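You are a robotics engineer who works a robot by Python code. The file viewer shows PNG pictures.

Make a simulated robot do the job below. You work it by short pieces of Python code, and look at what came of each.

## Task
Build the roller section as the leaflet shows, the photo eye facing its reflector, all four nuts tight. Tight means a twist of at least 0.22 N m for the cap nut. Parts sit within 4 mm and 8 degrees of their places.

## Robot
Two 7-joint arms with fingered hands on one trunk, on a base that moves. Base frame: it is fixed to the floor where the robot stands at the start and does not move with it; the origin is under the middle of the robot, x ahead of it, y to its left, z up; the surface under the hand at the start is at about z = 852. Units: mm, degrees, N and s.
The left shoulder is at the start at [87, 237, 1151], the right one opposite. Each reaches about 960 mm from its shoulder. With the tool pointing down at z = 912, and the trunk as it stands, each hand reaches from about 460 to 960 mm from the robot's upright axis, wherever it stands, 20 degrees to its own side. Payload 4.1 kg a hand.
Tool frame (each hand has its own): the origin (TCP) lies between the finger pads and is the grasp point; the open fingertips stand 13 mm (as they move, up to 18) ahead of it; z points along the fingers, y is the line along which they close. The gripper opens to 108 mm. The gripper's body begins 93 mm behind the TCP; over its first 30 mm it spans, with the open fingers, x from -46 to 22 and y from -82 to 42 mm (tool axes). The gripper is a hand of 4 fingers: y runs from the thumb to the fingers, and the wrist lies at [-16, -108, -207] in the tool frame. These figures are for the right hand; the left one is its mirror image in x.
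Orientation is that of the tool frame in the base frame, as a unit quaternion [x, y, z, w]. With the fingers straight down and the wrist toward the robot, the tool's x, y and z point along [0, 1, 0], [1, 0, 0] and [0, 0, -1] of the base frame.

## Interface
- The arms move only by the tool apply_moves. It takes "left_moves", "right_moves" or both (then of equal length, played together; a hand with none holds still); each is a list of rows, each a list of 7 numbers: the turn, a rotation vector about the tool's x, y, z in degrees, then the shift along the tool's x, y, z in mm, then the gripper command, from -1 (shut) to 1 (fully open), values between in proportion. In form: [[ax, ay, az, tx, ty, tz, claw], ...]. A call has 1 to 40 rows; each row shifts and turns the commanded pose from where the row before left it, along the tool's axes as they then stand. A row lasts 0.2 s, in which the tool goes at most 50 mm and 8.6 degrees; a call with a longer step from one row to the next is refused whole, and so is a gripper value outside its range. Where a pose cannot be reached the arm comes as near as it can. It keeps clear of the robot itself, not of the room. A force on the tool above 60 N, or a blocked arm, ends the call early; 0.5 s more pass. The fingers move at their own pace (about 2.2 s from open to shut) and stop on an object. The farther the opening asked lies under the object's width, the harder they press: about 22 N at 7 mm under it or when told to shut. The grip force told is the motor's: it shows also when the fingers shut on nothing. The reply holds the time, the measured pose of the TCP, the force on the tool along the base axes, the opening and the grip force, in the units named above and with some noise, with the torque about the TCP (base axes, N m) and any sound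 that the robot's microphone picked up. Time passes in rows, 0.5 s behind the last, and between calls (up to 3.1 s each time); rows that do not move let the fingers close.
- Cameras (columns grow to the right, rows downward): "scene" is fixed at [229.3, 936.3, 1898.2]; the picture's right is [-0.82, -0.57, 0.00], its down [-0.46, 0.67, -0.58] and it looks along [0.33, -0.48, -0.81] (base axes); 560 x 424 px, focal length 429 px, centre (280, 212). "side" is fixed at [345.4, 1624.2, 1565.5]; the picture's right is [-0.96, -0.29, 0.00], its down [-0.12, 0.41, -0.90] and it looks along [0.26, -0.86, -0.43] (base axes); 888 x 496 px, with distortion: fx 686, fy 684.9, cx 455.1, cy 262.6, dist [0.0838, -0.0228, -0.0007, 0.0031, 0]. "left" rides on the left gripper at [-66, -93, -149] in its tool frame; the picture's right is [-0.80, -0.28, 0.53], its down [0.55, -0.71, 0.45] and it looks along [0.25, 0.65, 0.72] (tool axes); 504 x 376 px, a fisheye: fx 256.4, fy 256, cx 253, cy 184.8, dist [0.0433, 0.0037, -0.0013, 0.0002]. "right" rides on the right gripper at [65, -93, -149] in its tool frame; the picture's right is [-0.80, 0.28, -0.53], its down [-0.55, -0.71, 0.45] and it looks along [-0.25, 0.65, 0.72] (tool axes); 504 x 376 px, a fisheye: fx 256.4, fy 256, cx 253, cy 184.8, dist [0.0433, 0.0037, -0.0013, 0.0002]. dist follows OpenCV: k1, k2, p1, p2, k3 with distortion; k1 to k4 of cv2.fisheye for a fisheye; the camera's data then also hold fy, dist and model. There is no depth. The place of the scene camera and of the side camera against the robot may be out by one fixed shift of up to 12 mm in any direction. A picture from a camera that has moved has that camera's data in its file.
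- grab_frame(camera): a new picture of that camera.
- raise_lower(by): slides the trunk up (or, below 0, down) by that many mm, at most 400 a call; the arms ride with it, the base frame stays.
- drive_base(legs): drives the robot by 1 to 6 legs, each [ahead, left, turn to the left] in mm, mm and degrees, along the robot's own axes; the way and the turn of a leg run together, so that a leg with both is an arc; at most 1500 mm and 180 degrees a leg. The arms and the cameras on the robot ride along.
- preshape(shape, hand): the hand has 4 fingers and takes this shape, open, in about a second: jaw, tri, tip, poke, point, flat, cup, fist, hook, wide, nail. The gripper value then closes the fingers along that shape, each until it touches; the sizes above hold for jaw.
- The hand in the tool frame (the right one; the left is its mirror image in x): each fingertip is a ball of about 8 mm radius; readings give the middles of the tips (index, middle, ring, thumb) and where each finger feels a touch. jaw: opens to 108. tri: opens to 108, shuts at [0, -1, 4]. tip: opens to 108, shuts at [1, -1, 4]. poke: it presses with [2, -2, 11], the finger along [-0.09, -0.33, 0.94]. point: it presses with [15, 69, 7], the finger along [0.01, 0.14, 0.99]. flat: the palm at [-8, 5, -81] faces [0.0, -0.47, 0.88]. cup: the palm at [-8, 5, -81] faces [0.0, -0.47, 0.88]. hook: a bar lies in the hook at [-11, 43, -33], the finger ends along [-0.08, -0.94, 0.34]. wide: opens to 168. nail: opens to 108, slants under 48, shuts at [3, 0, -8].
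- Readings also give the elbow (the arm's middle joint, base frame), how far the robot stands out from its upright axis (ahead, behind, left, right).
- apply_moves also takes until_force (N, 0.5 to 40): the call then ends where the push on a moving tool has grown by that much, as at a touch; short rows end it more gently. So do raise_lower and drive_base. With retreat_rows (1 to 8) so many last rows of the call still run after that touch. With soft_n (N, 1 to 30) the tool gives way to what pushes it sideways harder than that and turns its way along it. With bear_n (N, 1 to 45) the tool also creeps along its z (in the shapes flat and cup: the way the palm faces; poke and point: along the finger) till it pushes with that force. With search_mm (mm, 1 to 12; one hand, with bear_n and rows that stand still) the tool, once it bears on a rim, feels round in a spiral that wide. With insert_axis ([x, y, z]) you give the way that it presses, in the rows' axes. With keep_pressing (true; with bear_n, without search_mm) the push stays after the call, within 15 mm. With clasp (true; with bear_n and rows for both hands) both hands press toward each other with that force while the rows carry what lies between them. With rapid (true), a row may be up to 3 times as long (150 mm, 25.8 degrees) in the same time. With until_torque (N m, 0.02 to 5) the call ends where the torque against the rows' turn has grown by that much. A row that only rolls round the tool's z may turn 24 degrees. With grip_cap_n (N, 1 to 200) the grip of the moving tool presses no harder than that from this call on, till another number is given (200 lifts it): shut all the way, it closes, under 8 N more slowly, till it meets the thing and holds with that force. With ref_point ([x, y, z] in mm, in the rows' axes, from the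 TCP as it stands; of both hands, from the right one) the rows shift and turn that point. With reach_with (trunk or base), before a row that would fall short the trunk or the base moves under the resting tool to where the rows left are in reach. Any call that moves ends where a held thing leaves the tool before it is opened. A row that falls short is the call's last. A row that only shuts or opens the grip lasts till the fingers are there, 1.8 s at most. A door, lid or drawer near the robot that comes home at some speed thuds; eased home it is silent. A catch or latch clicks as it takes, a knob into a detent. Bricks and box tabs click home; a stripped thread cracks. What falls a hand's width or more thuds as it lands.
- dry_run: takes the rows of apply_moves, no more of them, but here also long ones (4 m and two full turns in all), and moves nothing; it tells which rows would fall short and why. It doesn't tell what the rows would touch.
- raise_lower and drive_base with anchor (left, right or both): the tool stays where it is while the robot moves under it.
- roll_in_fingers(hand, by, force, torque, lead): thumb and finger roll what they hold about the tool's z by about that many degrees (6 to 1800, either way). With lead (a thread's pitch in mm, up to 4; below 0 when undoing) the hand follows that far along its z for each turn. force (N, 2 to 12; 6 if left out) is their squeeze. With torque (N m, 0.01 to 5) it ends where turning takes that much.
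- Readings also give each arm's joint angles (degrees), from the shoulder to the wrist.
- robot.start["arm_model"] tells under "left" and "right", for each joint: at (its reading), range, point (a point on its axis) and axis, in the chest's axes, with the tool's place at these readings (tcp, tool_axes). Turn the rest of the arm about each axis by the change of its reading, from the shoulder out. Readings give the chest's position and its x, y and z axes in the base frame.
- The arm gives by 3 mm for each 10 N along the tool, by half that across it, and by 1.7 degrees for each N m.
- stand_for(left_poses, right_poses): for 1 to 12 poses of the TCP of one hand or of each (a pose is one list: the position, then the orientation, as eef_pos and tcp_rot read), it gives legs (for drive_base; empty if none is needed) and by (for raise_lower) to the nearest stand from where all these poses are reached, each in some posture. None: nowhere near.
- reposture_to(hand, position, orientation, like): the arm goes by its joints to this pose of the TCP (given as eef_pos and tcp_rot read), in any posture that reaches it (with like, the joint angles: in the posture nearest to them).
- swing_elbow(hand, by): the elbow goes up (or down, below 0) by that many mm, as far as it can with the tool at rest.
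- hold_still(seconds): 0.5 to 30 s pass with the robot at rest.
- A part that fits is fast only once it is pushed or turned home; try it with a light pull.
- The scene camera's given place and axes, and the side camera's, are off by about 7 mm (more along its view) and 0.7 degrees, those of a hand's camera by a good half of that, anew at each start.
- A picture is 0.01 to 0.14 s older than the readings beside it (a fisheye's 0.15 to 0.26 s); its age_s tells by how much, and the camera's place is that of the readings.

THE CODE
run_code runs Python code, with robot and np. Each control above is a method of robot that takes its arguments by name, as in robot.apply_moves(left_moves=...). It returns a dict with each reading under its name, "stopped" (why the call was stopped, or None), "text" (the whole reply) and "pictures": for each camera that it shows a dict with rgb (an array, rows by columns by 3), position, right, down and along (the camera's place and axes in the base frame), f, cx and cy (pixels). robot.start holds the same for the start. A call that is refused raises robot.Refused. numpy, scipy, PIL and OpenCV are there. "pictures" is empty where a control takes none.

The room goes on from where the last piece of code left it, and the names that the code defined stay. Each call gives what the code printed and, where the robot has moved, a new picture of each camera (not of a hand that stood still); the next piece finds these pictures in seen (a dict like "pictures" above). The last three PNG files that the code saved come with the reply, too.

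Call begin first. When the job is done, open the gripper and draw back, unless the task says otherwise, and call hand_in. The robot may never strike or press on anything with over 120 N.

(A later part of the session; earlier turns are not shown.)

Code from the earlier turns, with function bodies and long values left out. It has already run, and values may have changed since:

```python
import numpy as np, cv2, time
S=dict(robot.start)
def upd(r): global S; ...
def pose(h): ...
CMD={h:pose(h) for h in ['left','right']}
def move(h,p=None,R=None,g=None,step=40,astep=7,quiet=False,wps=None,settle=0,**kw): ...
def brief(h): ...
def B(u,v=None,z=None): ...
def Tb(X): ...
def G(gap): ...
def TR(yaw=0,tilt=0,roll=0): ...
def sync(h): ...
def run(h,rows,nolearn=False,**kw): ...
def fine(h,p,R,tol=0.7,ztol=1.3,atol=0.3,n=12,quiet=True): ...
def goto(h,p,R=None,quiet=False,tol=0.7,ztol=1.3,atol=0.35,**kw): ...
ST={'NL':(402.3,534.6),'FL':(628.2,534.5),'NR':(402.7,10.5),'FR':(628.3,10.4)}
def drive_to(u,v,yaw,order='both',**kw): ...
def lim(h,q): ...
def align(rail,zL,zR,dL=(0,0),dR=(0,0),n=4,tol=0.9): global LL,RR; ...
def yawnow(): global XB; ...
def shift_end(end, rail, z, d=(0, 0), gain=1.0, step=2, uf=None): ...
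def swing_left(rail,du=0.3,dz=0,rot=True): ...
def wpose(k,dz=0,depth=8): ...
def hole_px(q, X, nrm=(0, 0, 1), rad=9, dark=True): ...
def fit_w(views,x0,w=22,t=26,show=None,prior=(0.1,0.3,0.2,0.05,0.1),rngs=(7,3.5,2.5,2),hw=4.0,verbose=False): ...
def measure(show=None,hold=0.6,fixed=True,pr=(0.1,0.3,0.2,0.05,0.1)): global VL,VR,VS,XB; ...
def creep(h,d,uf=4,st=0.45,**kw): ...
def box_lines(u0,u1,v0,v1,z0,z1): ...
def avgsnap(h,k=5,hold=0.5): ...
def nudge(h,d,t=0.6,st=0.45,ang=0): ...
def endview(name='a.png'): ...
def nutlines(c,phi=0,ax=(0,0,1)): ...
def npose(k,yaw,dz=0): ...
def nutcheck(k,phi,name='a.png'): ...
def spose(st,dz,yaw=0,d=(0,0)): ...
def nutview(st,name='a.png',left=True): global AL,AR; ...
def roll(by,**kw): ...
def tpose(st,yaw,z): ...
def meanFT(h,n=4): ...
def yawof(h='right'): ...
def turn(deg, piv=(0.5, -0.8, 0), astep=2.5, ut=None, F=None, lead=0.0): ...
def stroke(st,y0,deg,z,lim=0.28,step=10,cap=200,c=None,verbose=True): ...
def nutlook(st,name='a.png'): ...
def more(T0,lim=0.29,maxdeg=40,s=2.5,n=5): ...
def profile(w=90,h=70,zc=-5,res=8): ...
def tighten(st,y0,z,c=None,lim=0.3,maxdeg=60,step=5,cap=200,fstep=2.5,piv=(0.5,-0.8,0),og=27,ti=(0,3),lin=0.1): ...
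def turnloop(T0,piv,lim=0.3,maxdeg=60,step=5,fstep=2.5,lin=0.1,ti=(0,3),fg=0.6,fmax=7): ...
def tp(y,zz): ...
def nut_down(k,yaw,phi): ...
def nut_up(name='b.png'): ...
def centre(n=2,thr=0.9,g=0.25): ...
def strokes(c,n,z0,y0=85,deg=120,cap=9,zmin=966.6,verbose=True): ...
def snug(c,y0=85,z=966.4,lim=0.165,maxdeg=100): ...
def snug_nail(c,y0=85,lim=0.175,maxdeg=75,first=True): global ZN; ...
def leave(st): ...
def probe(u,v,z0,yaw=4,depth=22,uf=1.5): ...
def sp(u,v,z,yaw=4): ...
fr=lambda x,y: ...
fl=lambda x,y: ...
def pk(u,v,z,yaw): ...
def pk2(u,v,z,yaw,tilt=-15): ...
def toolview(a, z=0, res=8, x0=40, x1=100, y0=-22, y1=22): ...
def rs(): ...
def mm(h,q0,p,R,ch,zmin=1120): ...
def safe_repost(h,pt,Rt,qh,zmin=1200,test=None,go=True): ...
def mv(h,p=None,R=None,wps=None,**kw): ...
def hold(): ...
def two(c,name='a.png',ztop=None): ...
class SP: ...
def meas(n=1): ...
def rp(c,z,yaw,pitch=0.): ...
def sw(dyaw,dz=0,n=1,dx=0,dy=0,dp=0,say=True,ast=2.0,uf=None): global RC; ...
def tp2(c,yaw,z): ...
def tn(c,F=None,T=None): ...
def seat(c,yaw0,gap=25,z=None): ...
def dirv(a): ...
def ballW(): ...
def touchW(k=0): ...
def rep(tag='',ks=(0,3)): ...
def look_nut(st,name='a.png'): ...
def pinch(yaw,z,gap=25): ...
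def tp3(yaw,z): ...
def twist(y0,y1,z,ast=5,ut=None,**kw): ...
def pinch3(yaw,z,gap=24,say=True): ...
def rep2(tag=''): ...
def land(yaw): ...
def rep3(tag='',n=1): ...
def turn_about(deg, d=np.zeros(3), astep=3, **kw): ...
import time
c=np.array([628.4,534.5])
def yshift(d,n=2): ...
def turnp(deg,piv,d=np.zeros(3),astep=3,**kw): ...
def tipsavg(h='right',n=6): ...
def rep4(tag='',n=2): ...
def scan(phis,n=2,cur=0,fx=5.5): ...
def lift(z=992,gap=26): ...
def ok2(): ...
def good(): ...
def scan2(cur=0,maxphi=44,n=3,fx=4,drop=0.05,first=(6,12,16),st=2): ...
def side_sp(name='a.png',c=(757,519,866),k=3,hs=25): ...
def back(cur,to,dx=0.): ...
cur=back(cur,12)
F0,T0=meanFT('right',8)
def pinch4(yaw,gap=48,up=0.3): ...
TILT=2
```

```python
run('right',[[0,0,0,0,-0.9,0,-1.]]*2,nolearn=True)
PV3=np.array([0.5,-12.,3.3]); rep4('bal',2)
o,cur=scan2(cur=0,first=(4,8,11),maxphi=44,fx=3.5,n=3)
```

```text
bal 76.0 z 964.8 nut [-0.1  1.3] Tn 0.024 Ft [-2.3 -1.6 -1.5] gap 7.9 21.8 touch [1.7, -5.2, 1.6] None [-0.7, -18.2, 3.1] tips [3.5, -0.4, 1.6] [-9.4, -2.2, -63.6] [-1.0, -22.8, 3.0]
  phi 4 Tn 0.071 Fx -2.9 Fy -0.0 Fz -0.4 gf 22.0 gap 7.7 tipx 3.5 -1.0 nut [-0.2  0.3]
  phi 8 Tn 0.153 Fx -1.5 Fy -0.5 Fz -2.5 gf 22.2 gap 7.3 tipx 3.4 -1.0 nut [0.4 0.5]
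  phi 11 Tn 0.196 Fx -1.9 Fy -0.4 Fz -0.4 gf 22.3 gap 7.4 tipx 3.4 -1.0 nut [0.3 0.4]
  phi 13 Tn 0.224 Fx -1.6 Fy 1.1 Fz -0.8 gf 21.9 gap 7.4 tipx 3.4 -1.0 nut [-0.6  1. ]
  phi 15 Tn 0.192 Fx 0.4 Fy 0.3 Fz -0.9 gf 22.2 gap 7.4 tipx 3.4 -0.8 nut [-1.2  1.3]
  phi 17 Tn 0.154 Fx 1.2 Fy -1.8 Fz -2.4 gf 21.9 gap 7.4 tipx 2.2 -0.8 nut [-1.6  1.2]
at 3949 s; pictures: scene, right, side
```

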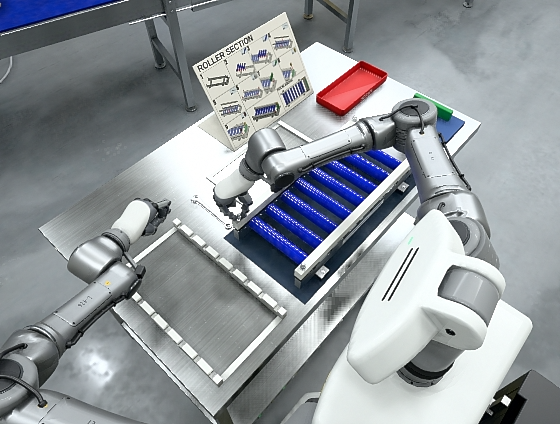

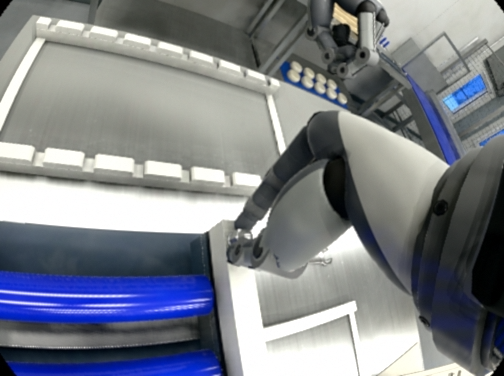

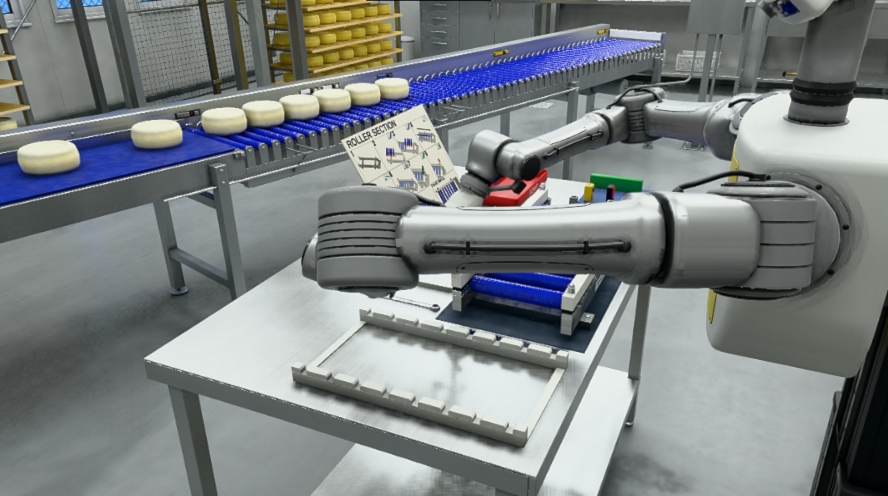

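```python
cur=back(cur,1,-0.9); rep4('back',2)
o,cur=scan2(cur=cur,first=(8,11),maxphi=44,fx=4.5,n=3,drop=0.045)
```

```text
back 74.8 z 965.5 nut [-0.7 -0.8] Tn -0.012 Ft [ 2.1 -1.4 -0.4] gap 7.4 21.9 touch [2.0, -4.7, 2.3] None [-0.6, -18.0, 3.2] tips [2.2, -1.0, 1.5] [-9.4, -2.2, -63.6] [-0.8, -22.8, 3.9]
  phi 8 Tn 0.127 Fx 1.3 Fy -1.3 Fz -0.5 gf 21.5 gap 7.3 tipx 2.2 -0.8 nut [ 0.2 -0.3]
  phi 11 Tn 0.166 Fx 2.2 Fy -0.5 Fz 0.1 gf 22.2 gap 7.3 tipx 2.2 -0.8 nut [-1.5 -0.2]
  phi 13 Tn 0.182 Fx 1.5 Fy -1.2 Fz -0.0 gf 22.2 gap 7.3 tipx 2.2 -1.2 nut [-1.6 -0.3]
  phi 15 Tn 0.175 Fx 1.9 Fy -1.7 Fz 0.0 gf 22.3 gap 7.3 tipx 2.2 -1.2 nut [-1.9 -0.2]
  phi 17 Tn 0.194 Fx 4.1 Fy -1.7 Fz -0.4 gf 22.0 gap 7.3 tipx 2.2 -1.2 nut [-2.3  0.1]
  phi 19 Tn 0.151 Fx 4.3 Fy -2.4 Fz -2.2 gf 21.7 gap 7.3 tipx 2.2 -1.2 nut [-2.7  0.2]
  phi 21 Tn 0.168 Fx 6.0 Fy -3.3 Fz -1.1 gf 22.0 gap 7.3 tipx 2.2 -2.0 nut [-2.4  0.4]
at 3967 s; pictures: scene, right, side
```

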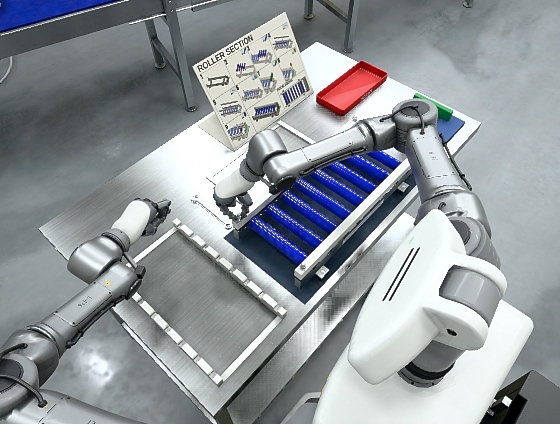

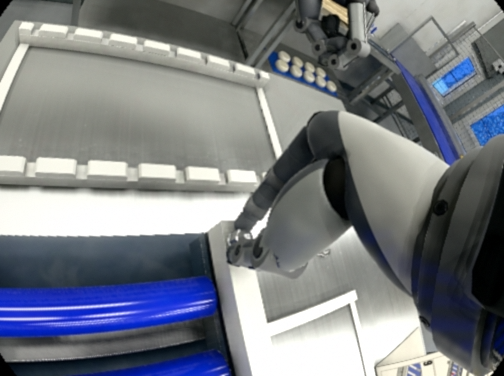

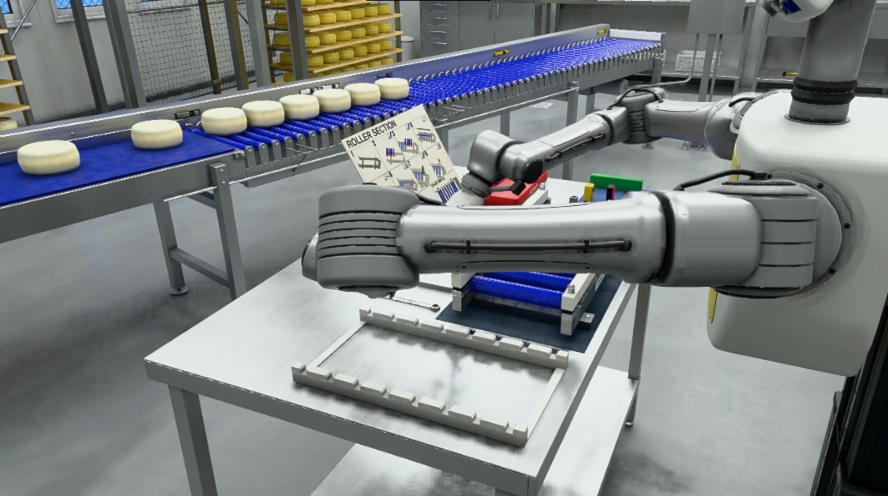

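```python
cur=back(cur,6)
PV3=np.array([1.4,-13.,3.3])
pinch4(76)
PV3=np.array([1.3,-11.8,3.3])
o,cur=scan2(cur=0,first=(4,8,11),maxphi=40,fx=4,n=3,drop=0.045)
```

```text
creep [632.87 546.62 964.3 ] stopped in row 9 (right hand): the force on the tool changed by as much as was asked; the commanded pose now lies on the row's line, as far along as the tool got [0.2, 0.0, 1.5]
[None, None, None, [0.3, -37.5, 13.7]]
 nudge (0, 0, 0.3) [632.6  547.09 964.5 ] F [ 0.24 -0.02  0.25] [0.01, -0.01, 0.04]
shut 76.1 z 965.1 nut [0.8 1.4] Tn 0.002 Ft [-1.  -3.  -1.3] gap 9.0 21.8 touch [2.0, -5.5, 2.4] None [0.2, -17.3, 3.6] tips [3.7, 0.0, 1.5] [-8.6, -1.4, -62.8] [-1.3, -22.8, 3.1]
  phi 4 Tn 0.071 Fx -2.7 Fy -1.5 Fz -0.6 gf 22.2 gap 8.9 tipx 3.7 -1.3 nut [0.7 0.4]
  phi 8 Tn 0.143 Fx -1.8 Fy -2.2 Fz 0.2 gf 21.8 gap 8.9 tipx 3.7 -1.3 nut [ 0.4 -0.3]
  phi 11 Tn 0.078 Fx -3.3 Fy -2.3 Fz -0.1 gf 21.9 gap 8.3 tipx 3.7 -1.3 nut [-0.  -0.6]
  phi 13 Tn 0.037 Fx -4.0 Fy -1.9 Fz -0.1 gf 21.4 gap 8.7 tipx 3.7 -1.3 nut [ 2.3 -0.9]
  phi 15 Tn 0.058 Fx -6.5 Fy -0.6 Fz 0.0 gf 21.6 gap 8.7 tipx 3.7 -1.2 nut [ 2.2 -0.6]
at 3997 s; pictures: scene, right, side
```

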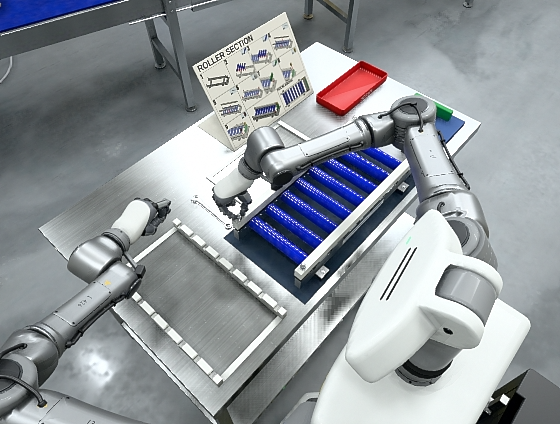

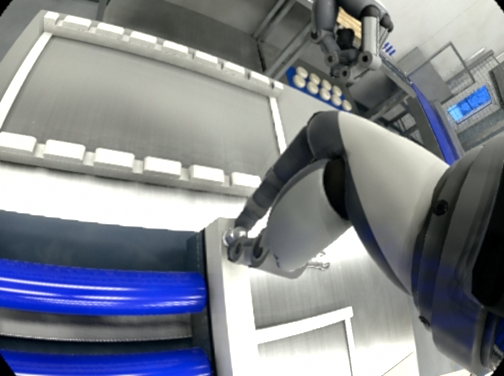

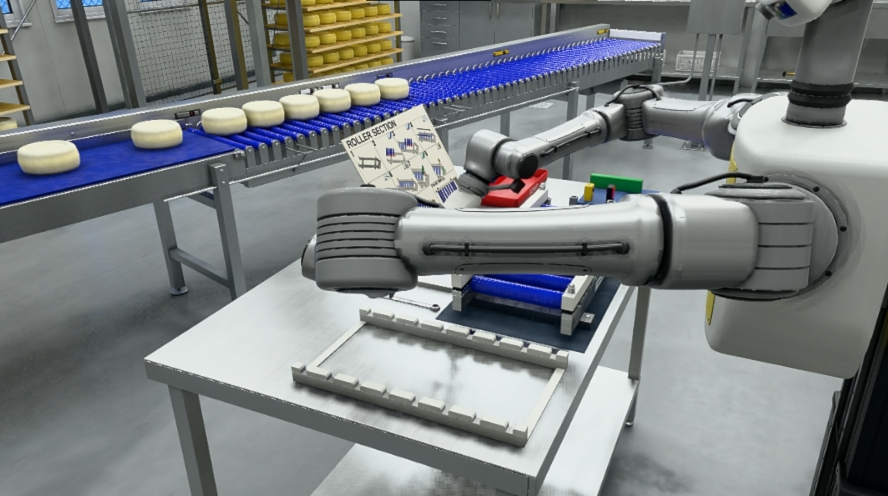

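```python
cur=back(cur,4)
ZT=CMD['right'][0][2]; print('cmd z',ZT)
def pose4(yaw,pvx,pvy=-12.8,dz=0):
    R=TR(yaw,TILT); p=B(c[0],c[1],0)-R.apply([pvx,pvy,3.3]); p[2]=ZT+dz; return p,R
def opn(gap=44):
    for i in range(3):
        r=run('right',[[0,0,0,0,0,0,G(gap)]]*1,nolearn=True)
        if not r['stopped']: break
    run('right',[[0,0,0,0,0,0,G(gap)]]*1,nolearn=True)
def meas4(n):
    F,T=meanFT('right',n); p,R=pose('right'); Ft=R.inv().apply(F-F0); nt=R.inv().apply(B(*c,962)-p)
    return tn(c,F-F0,T-T0),Ft,nt
def stroke4(yaw,pvx,first=(5,9),st=1.5,maxphi=34,n=3,goal=0.27,verbose=True):
    global PV3
    opn()
    ya=yawof(); m=int(abs(yaw-ya)/7.4)+2
    move('right',wps=[pose4(y,pvx,dz=1.0) for y in np.linspace(ya,yaw,m)[1:]],astep=8,quiet=True)
    move('right',*pose4(yaw,pvx),step=1,quiet=True); fine('right',*pose4(yaw,pvx),0.5,0.8,0.4,n=6)
    run('right',[[0,0,0,0,0,0,-1.]]*2,nolearn=True,grip_cap_n=200)
    tq,Ft,nt=meas4(2); t=S['right_fingertips']
    if S['right_grip_force']<19: tq,Ft,nt=meas4(3)
    if not(-4<t[0][1]<5 and -26<t[3][1]<-18 and np.linalg.norm(Ft)<8 and S['right_grip_force']>19):
        rep4('BAD'); return None
    PV3=np.array([pvx,-11.8,3.3]); log=[(0,tq,Ft[0],nt[0])]; cur=0; best=0; phis=list(first)
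    while phis[-1]+st<=maxphi: phis.append(phis[-1]+st)
    side=0
    for ph in phis:
        r=turnp(ph-cur,PV3*[1,1,0],astep=3); cur=ph
        tq,Ft,nt=meas4(n)
        if tq>0.215 : 
            t2,F2,nt=meas4(n+2); tq=(tq*n+t2*(n+2))/(2*n+2)
        log.append((ph,tq,Ft[0],nt[0])); best=max(best,tq)
        if r['stopped'] or tq>goal or abs(Ft[0]+1.5)>3.8 or (ph>first[-1] and tq<best-0.045): break
    L=np.array(log); k=int(np.argmax(L[:,1])); side=np.sign((L[-1,2]-L[max(k-1,0):k+1,2].mean())/2-(L[-1,3]-L[max(k-1,0):k+1,3].mean()))
    print(f'yaw {yaw:.1f} pvx {pvx:.2f} best {best:.3f} at {L[k,0]} side {side} nutx {L[1:k+1,3].mean():.2f} Fy {Ft[1]:.1f} Fz {Ft[2]:.1f} |',' '.join(f'{a:g}:{b:.3f}/{f:.1f}' for a,b,f,x in log))
    if tq<=goal: turnp(-min(8,cur),PV3*[1,1,0],astep=4)
    return L,side,best
t0=time.time(); pvx=0.5; yaw=76.
for i in range(4):
    res=stroke4(yaw,pvx)
    if res is None: break
    L,side,best=res; pvx+=0.3*side
    if best>0.27: break
print(time.time()-t0)
```

```text
cmd z 964.5999999999999
yaw 76.0 pvx 0.50 best 0.229 at 13.5 side -1.0 nutx 1.04 Fy -2.6 Fz -0.5 | 0:0.031/-0.5 5:0.124/-1.7 9:0.164/-2.6 10.5:0.175/-2.5 12:0.210/-2.1 13.5:0.229/-1.9 15:0.167/-4.3
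yaw 76.0 pvx 0.20 best 0.219 at 15.0 side -1.0 nutx 0.73 Fy -1.3 Fz -0.7 | 0:0.029/-0.8 5:0.084/0.3 9:0.149/0.9 10.5:0.187/0.3 12:0.206/-0.1 13.5:0.210/-0.8 15:0.219/-2.8 16.5:0.171/-4.1
BAD 76.4 z 964.9 nut [ 0.8 -0.2] Tn 0.119 Ft [-1.1 -2.2 -2.4] gap 8.2 21.7 touch [-4.2, 8.4, 12.6] None [-0.5, -19.0, 2.9] tips [2.5, 5.9, 4.8] [-9.2, -2.3, -61.9] [-0.8, -22.9, 2.6]
159.4742715358734
at 4064 s; pictures: scene, right, side
```

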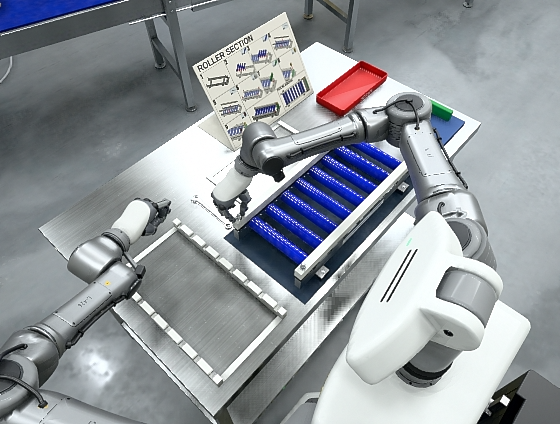

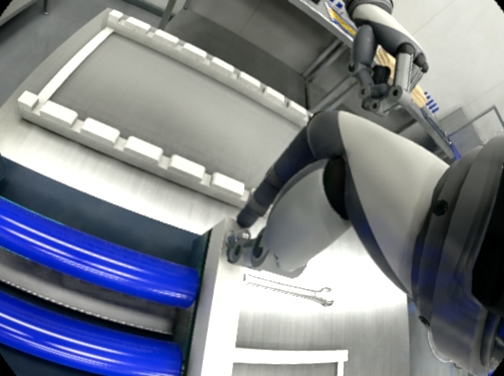

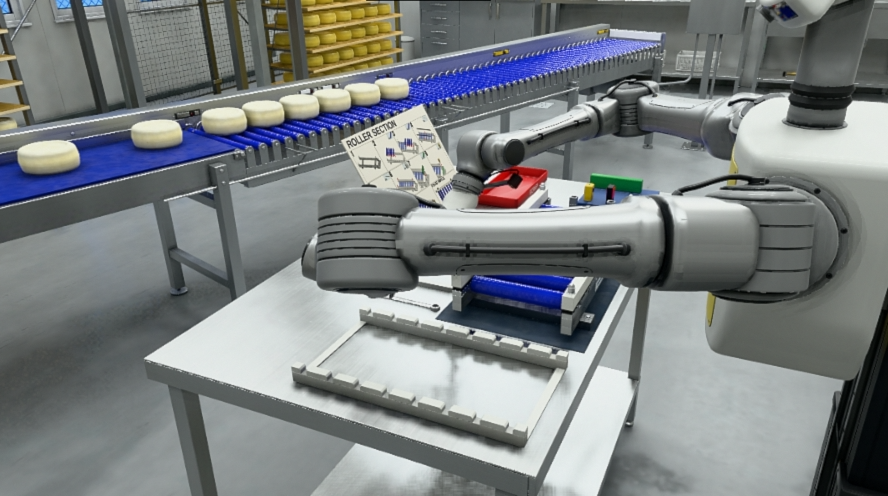

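```python
TILT=0.5; ZT=965.0
def series(n,yaw,pvx,goal=0.25,gain=0.25,tmax=420,first=(5,9,11),st=1.0):
    global ZT
    t0=time.time(); out=[]
    for i in range(n):
        if time.time()-t0>tmax: break
        res=stroke4(yaw,pvx,first=first,st=st,goal=0.275)
        if res is None:
            tc=S['right_touch']
            if any(t and t[2]>9 for t in (tc[0],tc[3])) and np.linalg.norm(S['right_wrist_force'])<10 and ZT<966.3: ZT+=0.4; continue
            break
        L,side,best=res; out.append((yaw,pvx,L))
        k=int(np.argmax(L[:,1])); 
        # shift of the rising curve tells how far the nut has turned
        m=(L[:,0]>=5)&(L[:,1]<0.205)&(np.arange(len(L))<=k)
        sh=np.mean((0.157+0.0145*(L[m,0]-9))-L[m,1])/0.0145 if m.any() else 0
        ext=max(0,L[k,0]-sh-15.3)
        print(f'   curve shift {sh:.1f} deg, extra {ext:.1f}')
        yaw-=0.7*sh+ext
        pvx+=side*float(np.clip((0.256-best)/0.075*0.7,gain*0.6,0.8))
        if best>goal: break
    print('next',round(yaw,1),round(pvx,2),'ZT',ZT,'wall',round(time.time()-t0)); return yaw,pvx,out
yaw,pvx,out=series(5,76.,0.0)
```

```text
yaw 76.0 pvx 0.00 best 0.221 at 14.0 side -1.0 nutx 1.06 Fy -3.2 Fz -1.9 | 0:0.021/-1.3 5:0.115/-3.7 9:0.173/-1.9 11:0.206/-1.5 12:0.187/-2.1 13:0.214/-2.4 14:0.221/-4.2 15:0.205/-3.9 16:0.129/-4.2
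   curve shift -0.4 deg, extra 0.0
yaw 76.3 pvx -0.33 best 0.197 at 13.0 side 1.0 nutx -0.36 Fy -4.0 Fz -1.6 | 0:0.001/-0.8 5:0.095/-0.7 9:0.113/-1.4 11:0.168/-2.6 12:0.166/-1.8 13:0.197/-1.8 14:0.168/-2.5 15:0.195/-1.7 16:0.190/-1.4 17:0.191/0.8 18:0.133/1.4
   curve shift 1.6 deg, extra 0.0
yaw 75.2 pvx 0.22 best 0.221 at 15.0 side -1.0 nutx 0.65 Fy -2.1 Fz -3.0 | 0:0.023/-0.9 5:0.086/-0.8 9:0.107/-0.1 11:0.165/-1.5 12:0.190/-1.4 13:0.199/-2.1 14:0.218/-1.5 15:0.221/-1.7 16:0.213/-2.1 17:0.167/-2.6
   curve shift 1.5 deg, extra 0.0
yaw 74.1 pvx -0.11 best 0.232 at 16.0 side -1.0 nutx 0.92 Fy -2.9 Fz -3.5 | 0:0.014/-0.9 5:0.081/-1.0 9:0.153/-1.4 11:0.168/-1.0 12:0.191/-0.3 13:0.211/-0.6 14:0.215/-0.4 15:0.194/-0.6 16:0.232/-2.5 17:0.229/-3.3 18:0.149/-4.2
   curve shift 1.4 deg, extra 0.0
next 73.1 -0.33 ZT 965.0 wall 425
at 4209 s; pictures: scene, right, side
```

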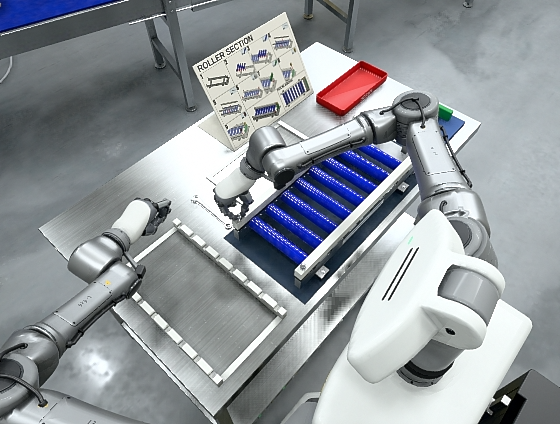

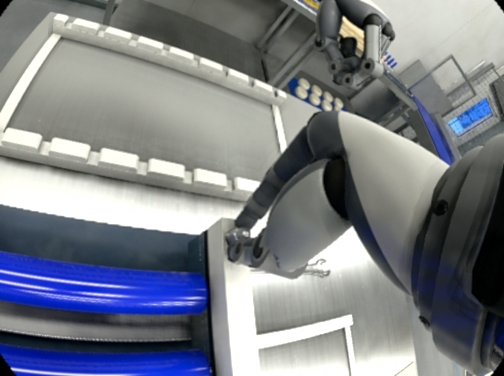

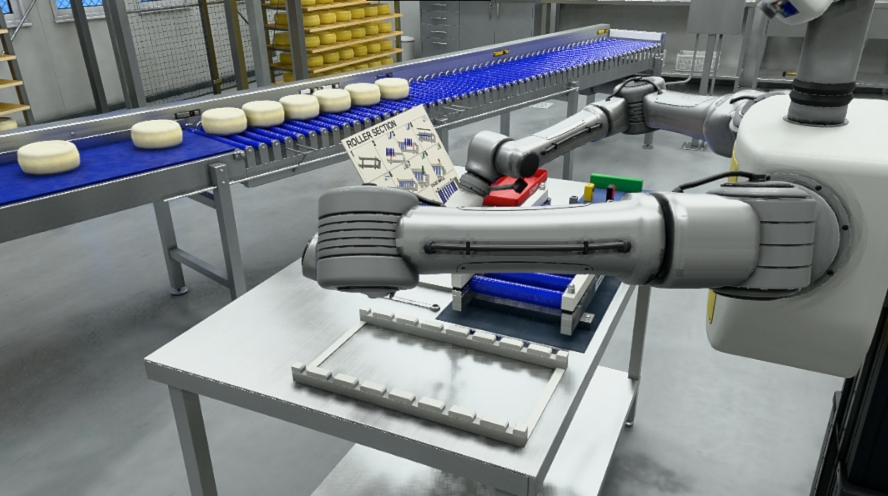

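```python
def regrip(yaw,pvx):
    global PV3
    opn()
    ya=yawof(); m=int(abs(yaw-ya)/7.4)+2
    move('right',wps=[pose4(y,pvx,dz=1.0) for y in np.linspace(ya,yaw,m)[1:]],astep=8,quiet=True)
    move('right',*pose4(yaw,pvx),step=1,quiet=True); fine('right',*pose4(yaw,pvx),0.5,0.8,0.4,n=6)
    Fz,Tz=meanFT('right',8)
    run('right',[[0,0,0,0,0,0,-1.]]*2,nolearn=True,grip_cap_n=200)
    PV3=np.array([pvx,-11.8,3.3]); rep4('grip',2); return Fz,Tz
t0=time.time()
Fz_,Tz_=regrip(72.,-0.15); print('zero',Fz_,Tz_,F0,T0)
turnp(12,PV3*[1,1,0],astep=3)
for k in range(3):
    tq,Ft,nt=meas4(8); print(S['time'],round(tq,3),Ft.round(1),nt.round(1))
    if k<2: upd(robot.hold_still(seconds=10))
print(time.time()-t0)
```

```text
grip 71.9 z 965.3 nut [1.2 0.7] Tn 0.016 Ft [-0.8 -5.5 -4.4] gap 7.8 22.2 touch [0.8, -2.8, 2.3] None [0.6, -18.2, 6.3] tips [1.9, 0.9, 2.1] [-9.6, -3.2, -62.4] [-1.0, -22.6, 2.5]
zero [0.38 0.27 4.72] [-0.14  0.07  0.01] [-0.03 -0.12 -0.02] [ 0. -0. -0.]
4228.0 0.204 [-1.6 -4.9 -3.2] [ -0.4 -11.2   4.2]
4242.1 0.214 [-1.5 -5.9 -3.1] [ -0.3 -10.8   4.1]
4256.1 0.206 [-1.5 -5.9 -3.3] [ -0.3 -10.8   4.1]
157.7336986064911
at 4256 s; pictures: scene, right, side
```

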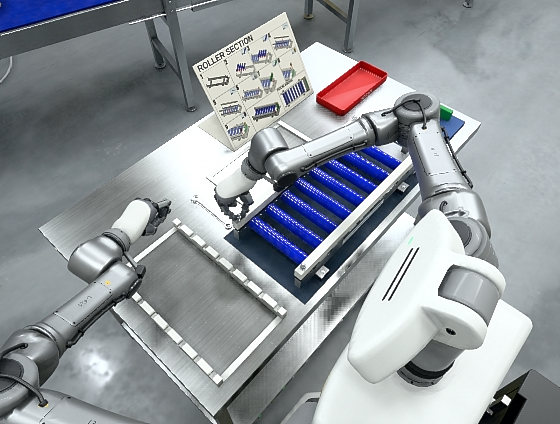

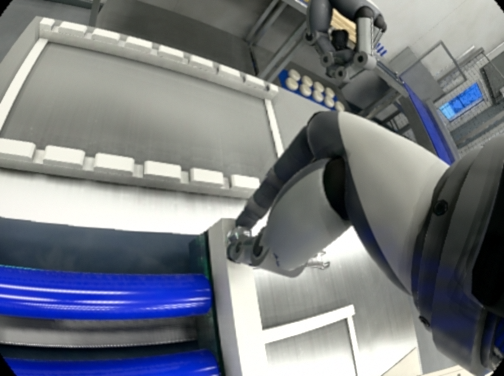

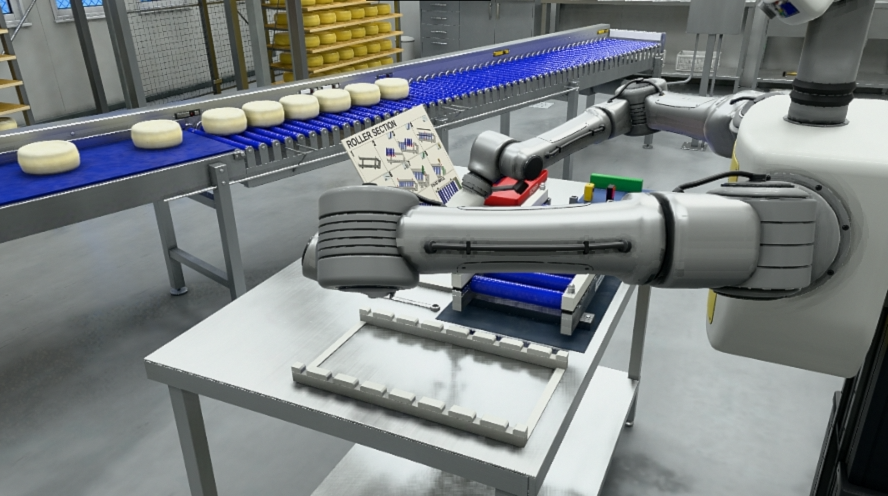

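```python
turnp(-5,PV3*[1,1,0],d=np.array([0,0,1.1])+CMD['right'][1].apply([0,-1.0,0]),astep=1.7)
tq,Ft,nt=meas4(3); print(round(tq,3),Ft.round(1),nt.round(1),S['right_touch'])
cur=7
for ph in [10,12,13,14,15,16,17,18,19,20]:
    turnp(ph-cur,PV3*[1,1,0],astep=3); cur=ph
    tq,Ft,nt=meas4(3 if ph<13 else 6); print(ph,round(tq,3),Ft.round(1),nt.round(1),S['right_touch'][0],S['right_touch'][3])
    if abs(Ft[0]+1.5)>3 or (ph>13 and tq<0.18): break
```

```text
0.097 [-1.4 -5.4 -0.9] [ 0.4 -9.3  3.3] [[1.1, -2.5, 3.1], None, None, [0.9, -15.9, 3.2]]
10 0.173 [-2.5 -4.7 -1.4] [ 0.4 -9.4  3.2] [0.9, -2.6, 2.8] [0.6, -16.2, 3.2]
12 0.203 [-1.1 -4.2 -1.3] [-0.  -7.9  3. ] [0.3, -1.8, 3.1] [0.3, -15.0, 1.8]
13 0.204 [-1.8 -5.9 -1.1] [ 0.  -8.4  3. ] [1.7, -1.6, 3.4] [1.0, -17.2, 3.0]
14 0.229 [-2.9 -5.1 -0.8] [-0.1 -8.3  3. ] [1.9, -1.5, 3.5] [1.1, -16.6, 3.3]
15 0.217 [-3.1 -4.7 -0.5] [-0.2 -8.3  2.9] [-0.3, -1.8, 3.0] [0.9, -17.9, 2.3]
16 0.203 [-2.7 -4.7 -0.9] [ 0.6 -9.8  2.2] [0.7, -2.1, 2.7] [0.7, -16.9, 2.2]
17 0.214 [-2.9 -4.6 -1.3] [ 0.3 -9.7  2.3] [0.6, -2.0, 3.4] [1.7, -16.5, 3.0]
18 0.209 [-3.9 -4.  -1.4] [ 0.8 -9.8  2.3] [0.2, -1.2, 3.2] [1.7, -17.2, 2.9]
19 0.157 [-4.4 -3.5 -0.8] [  1.5 -10.1   2.6] [2.4, -2.2, 3.3] [1.7, -16.7, 2.2]
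at 4290 s; pictures: scene, right, side
```

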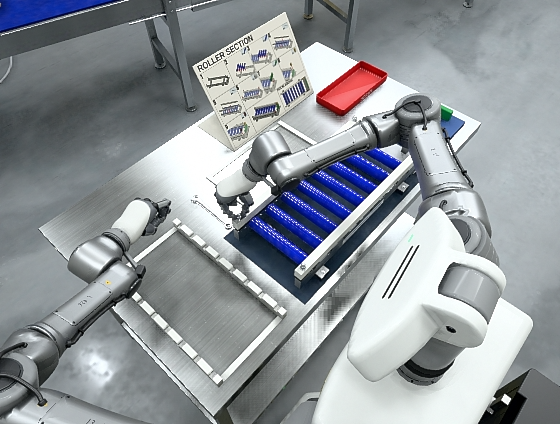

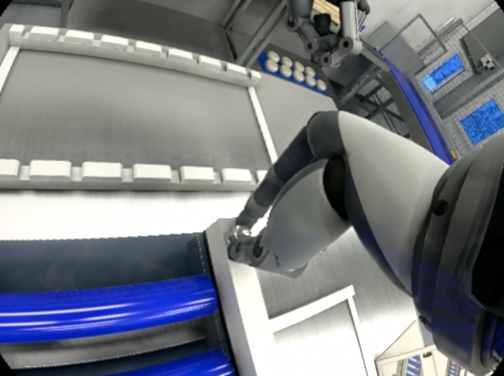

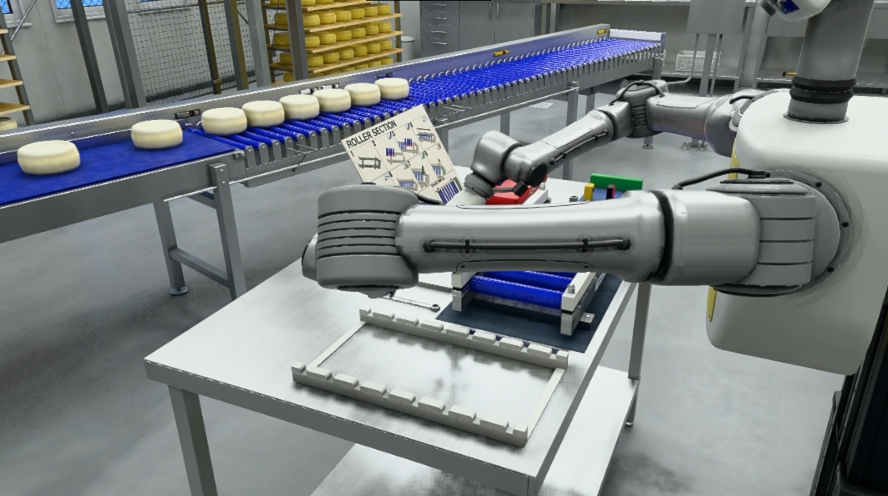

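```python
turnp(-8,PV3*[1,1,0],astep=4); lift(gap=44)
ims=look_nut('FL','a.png'); print(brief('right'))
```

```text
right t=4299.8 pos=[716.5 416.8 992.7] eul=[-0.12 -0.39 12.02] F=[-0.2, 0.8, 0.3] T=[-0.03, -0.02, 0.02] gap=25.2 gf=0.1 elb=[ 369.  134. 1208.] stop=None
at 4300 s; pictures: scene, right, side, a.png
```

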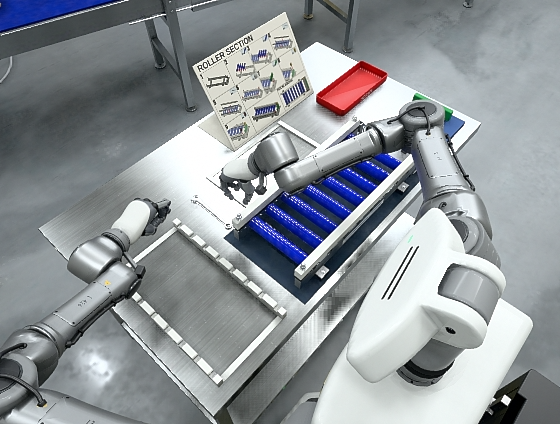

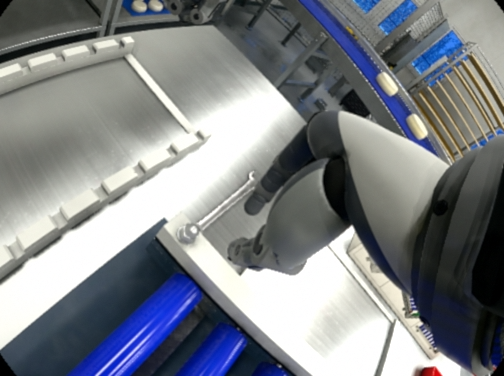

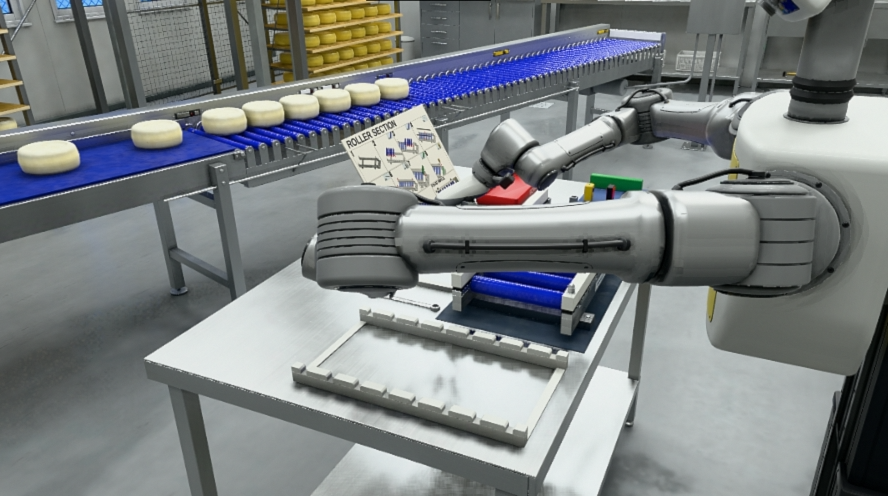

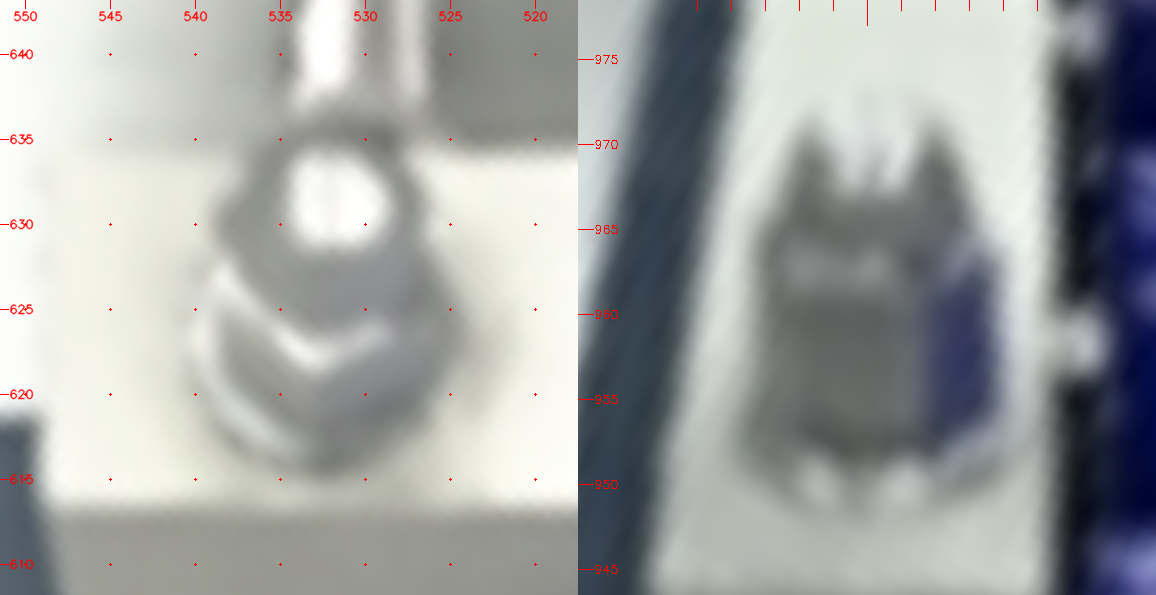

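```python
mv('right',B(640,500,1045),TR(40,0),step=20,quiet=True)
p,R=CMD['left']; mv('left',p+[0,0,25],R,quiet=True)
upd(robot.raise_lower(by=float(1300-S['chest position'][2]))); sync('left'); sync('right')
drive_to(-150,715,0)
c=np.array(ST['NL'],float)
print(S['chest position'],S['right_joint angles'],Tb(pose('right')[0]),Tb(pose('left')[0]))
mv('left',B(c[0]+103,c[1]+160,1015),TR(-70,-35),step=20)
mv('right',B(c[0]+25,c[1]-25,992),TR(20,0),step=15)
ims=look_nut('NL','a.png'); print(S['right_joint angles'])
```

```text
base [-148.45  712.84] 0.1 None 
[-43.4, 725.6, 1299.7] [62.5, 72.9, -64.0, 123.8, 67.9, -51.8, 31.2] [ 469.7   501.05 1084.  ] [ 561.22  692.94 1079.5 ]
left t=4306.2 pos=[ 593.5  620.9 1016.7] eul=[  0.2  -35.03 -77.66] F=[0.3, -0.2, 0.1] T=[0.04, 0.0, -0.01] gap=0.1 gf=0.0 elb=[ 396. 1122. 1212.] stop=None 
right t=4308.1 pos=[490.5 448.6 994.2] eul=[-0.09 -0.07 12.02] F=[0.7, 0.0, -0.1] T=[-0.03, -0.02, 0.02] gap=25.2 gf=0.1 elb=[ 171.  146. 1222.] stop=None 
[47.3, 66.5, -65.5, 130.2, 35.1, -62.7, 63.2]
at 4310 s; pictures: scene, right, left, side, a.png
```

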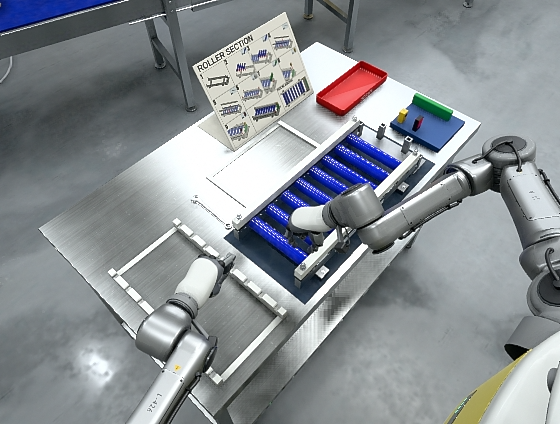

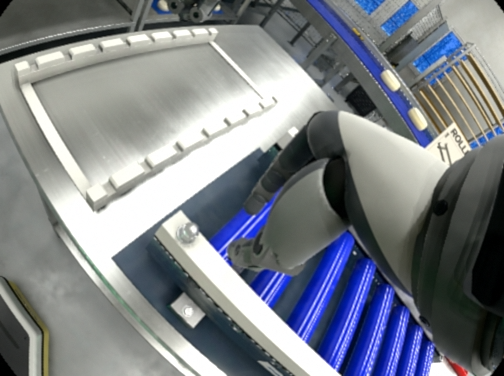

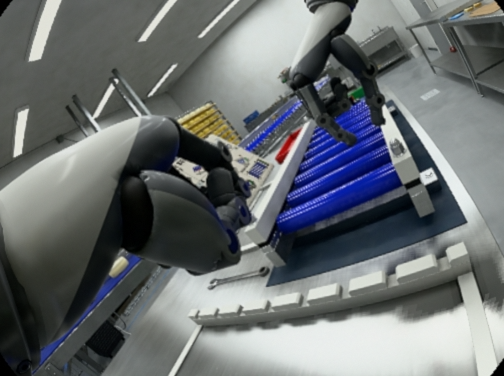

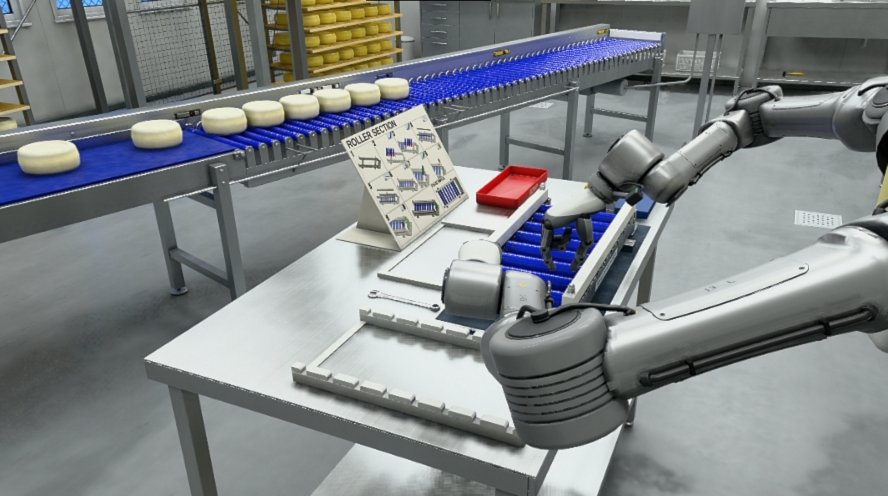

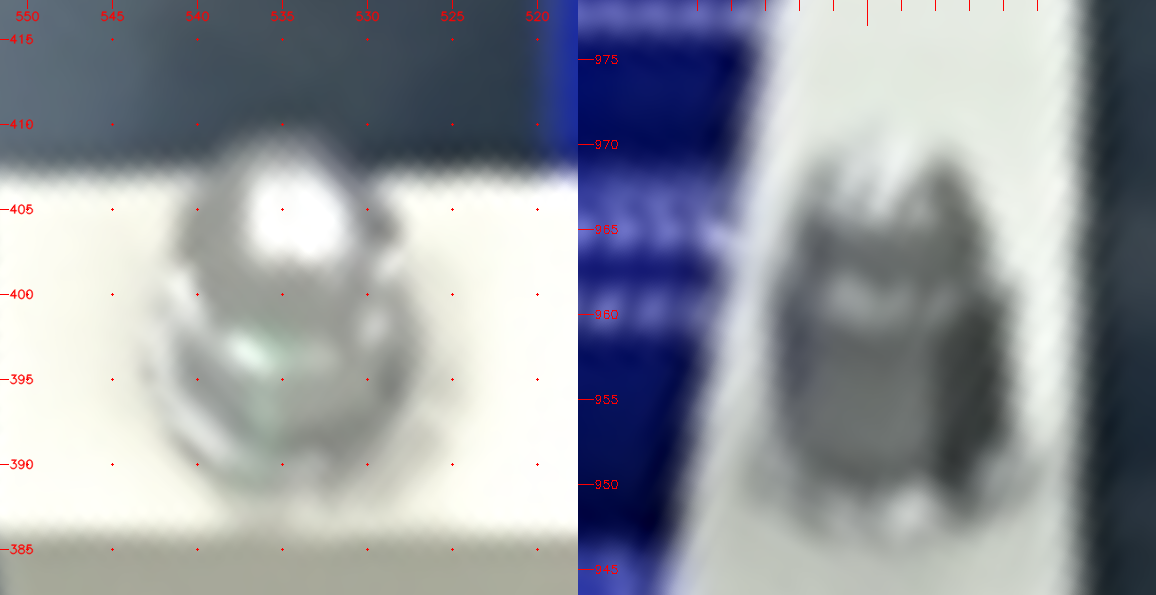

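```python
TILT=2
def land4(yaw,pvx=0.2):
    global PV3,ZT,F0,T0
    PV3=np.array([pvx,-12.8,3.3])
    run('right',[[0,0,0,0,0,0,G(44)]]*2)
    mv('right',*tp3(yaw,985),step=12,quiet=True)
    goto('right',*tp3(yaw,974),quiet=True)
    F0,T0=meanFT('right',12); print('zero',F0,T0)
    r=mv('right',*tp3(yaw,965.5),step=3,quiet=True,until_force=3)
    fine('right',*tp3(yaw,965.0),0.6,0.8,0.4)
    r=creep('right',[0,0,-6],uf=2.0,st=0.6); print(S['right_touch'])
    ZT=pose('right')[0][2]+1.2; print('ZT',ZT)
    p,R=CMD['right']; move('right',p+[0,0,2],R,step=1,quiet=True)
def regrip(yaw,pvx,pvy=-12.3):
    global PV3
    opn()
    ya=yawof(); m=int(abs(yaw-ya)/7.4)+2
    move('right',wps=[pose4(y,pvx,pvy,dz=1.0) for y in np.linspace(ya,yaw,m)[1:]],astep=8,quiet=True)
    move('right',*pose4(yaw,pvx,pvy),step=1,quiet=True); fine('right',*pose4(yaw,pvx,pvy),0.5,0.6,0.4,n=6)
    run('right',[[0,0,0,0,0,0,-1.]]*2,nolearn=True,grip_cap_n=200)
    tq,Ft,nt=meas4(2)
    if S['right_grip_force']<19: tq,Ft,nt=meas4(3)
    t=S['right_fingertips']
    PV3=np.array([pvx,-11.3,3.3])
    ok=(-4<t[0][1]<5 and -26<t[3][1]<-18 and np.linalg.norm(Ft)<8 and S['right_grip_force']>19)
    print(f'grip yaw {yaw:.1f} pvx {pvx:.2f} T {tq:.3f}',Ft.round(1),nt.round(1),t[0],t[3],S['right_grip_force'],'OK' if ok else 'BAD')
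    return ok
def tw4(first=(5,8),st=1.5,maxphi=45,n=3,goal=0.27,cur=0,drop=0.045):
    log=[]; best=0; phis=[p for p in first if p>cur] or [cur+st]
    while phis[-1]+st<=maxphi: phis.append(phis[-1]+st)
    for ph in phis:
        r=turnp(ph-cur,PV3*[1,1,0],astep=3); cur=ph
        tq,Ft,nt=meas4(n); log.append((ph,tq,Ft[0],nt[0],Ft[1],Ft[2]))
        L=np.array(log); best=max(best,L[-2:,1].mean() if len(L)>1 else 0)
        if r['stopped'] or best>goal or abs(Ft[0]+1.5)>3.8 or (best>0.12 and tq<best-drop): break
    k=int(np.argmax(L[:,1])); side=np.sign((L[-1,2]-L[max(k-1,0):k+1,2].mean())/2-(L[-1,3]-L[max(k-1,0):k+1,3].mean()))
    print(f'  best {best:.3f} side {side} nutx {L[:k+1,3].mean():.2f} Fy {L[:,4].mean():.1f} Fz {L[:,5].mean():.1f} |',' '.join(f'{a[0]:g}:{a[1]:.3f}/{a[2]:.1f}' for a in log))
    return L,side,best,cur
land4(70.5)
if regrip(70.5,0.1): L,side,best,cur=tw4()
```

```text
zero [ 0.12  0.15 -0.  ] [-0.    0.01  0.01]
 creep [406.35 545.67 964.5 ] stopped in row 9 (right hand): the force on the tool changed by as much as was asked; the commanded pose now lies on the row's line, as far along as the tool got [0.2, -0.3, -0.4]
[None, None, None, [-2.0, -34.4, 11.8]]
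ZT 965.7
grip yaw 70.5 pvx 0.10 T 0.008 [-0.1 -4.3 -0.8] [  0.5 -11.2   5.5] [2.2, -0.1, 2.8] [-1.0, -22.5, 2.0] 21.6 OK
  best 0.144 side 1.0 nutx 0.73 Fy -5.6 Fz -0.7 | 5:0.060/-0.4 8:0.058/-0.9 9.5:0.085/-0.7 11:0.087/-1.4 12.5:0.090/-0.8 14:0.089/-1.2 15.5:0.089/-1.4 17:0.078/-0.8 18.5:0.091/-1.3 20:0.096/-1.9 21.5:0.118/-1.3 23:0.098/-2.2 24.5:0.124/-2.3 26:0.091/-2.9 27.5:0.114/-2.7 29:0.118/-2.0 30.5:0.102/-2.5 32:0.120/-2.1 33.5:0.134/-2.7 35:0.145/-2.9 36.5:0.128/-3.3 38:0.146/-2.4 39.5:0.121/-3.5 41:0.115/-3.1 42.5:0.122/-2.3 44:0.166/-2.7
at 4394 s; pictures: scene, right, side
```

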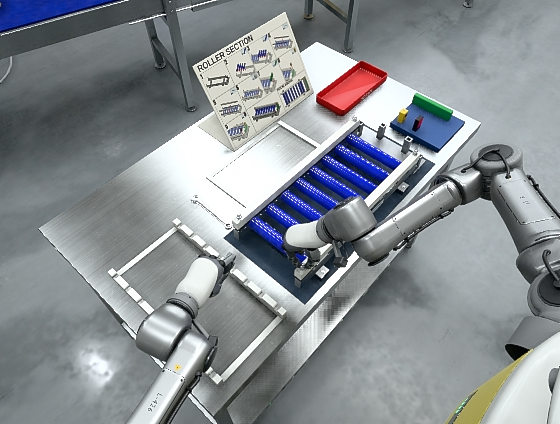

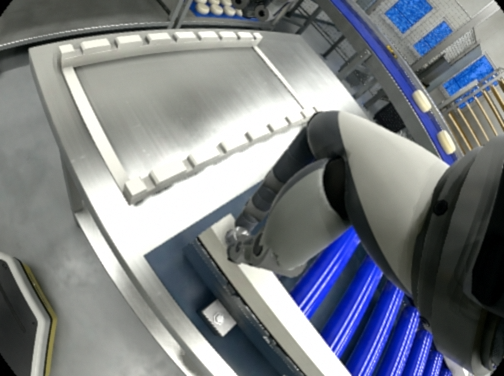

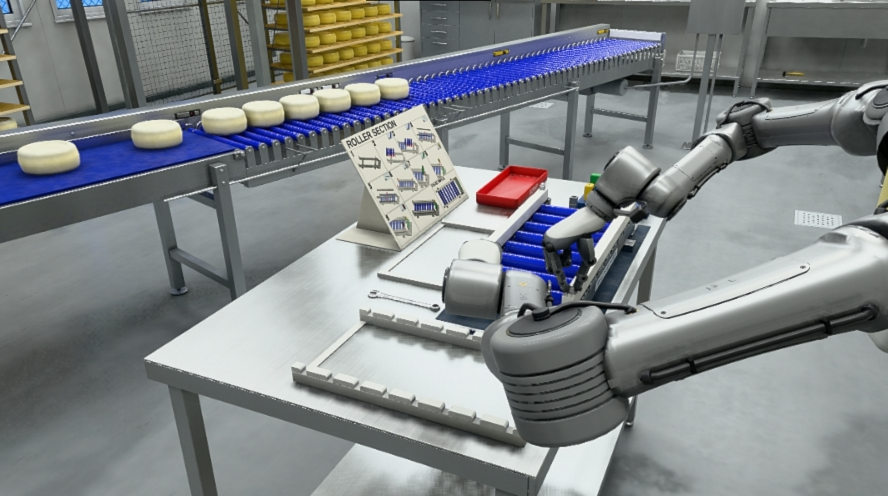

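```python
turnp(-8,PV3*[1,1,0],astep=4)
opn(); p,R=CMD['right']; move('right',p+[0,0,3],R,step=3,quiet=True)
def regrip_far(yaw,pvx,pvy=-12.3):
    opn(); ya=yawof(); m=int(abs(yaw-ya)/7.4)+2
    move('right',wps=[pose4(y,pvx,pvy,dz=3.0) for y in np.linspace(ya,yaw,m)],astep=8,quiet=True)
    return regrip(yaw,pvx,pvy)
if regrip_far(94.5,0.0,-11.3): L2,side,best,cur=tw4(first=(5,9,12,15,18,21,24,27,30),st=2,maxphi=70)
```

```text
grip yaw 94.5 pvx 0.00 T 0.043 [-1.6 -1.9 -0.7] [  0.9 -10.1   4. ] [2.3, 6.3, 5.0] [-0.5, -22.4, 2.4] 22.0 BAD
at 4412 s; pictures: scene, right, side
```

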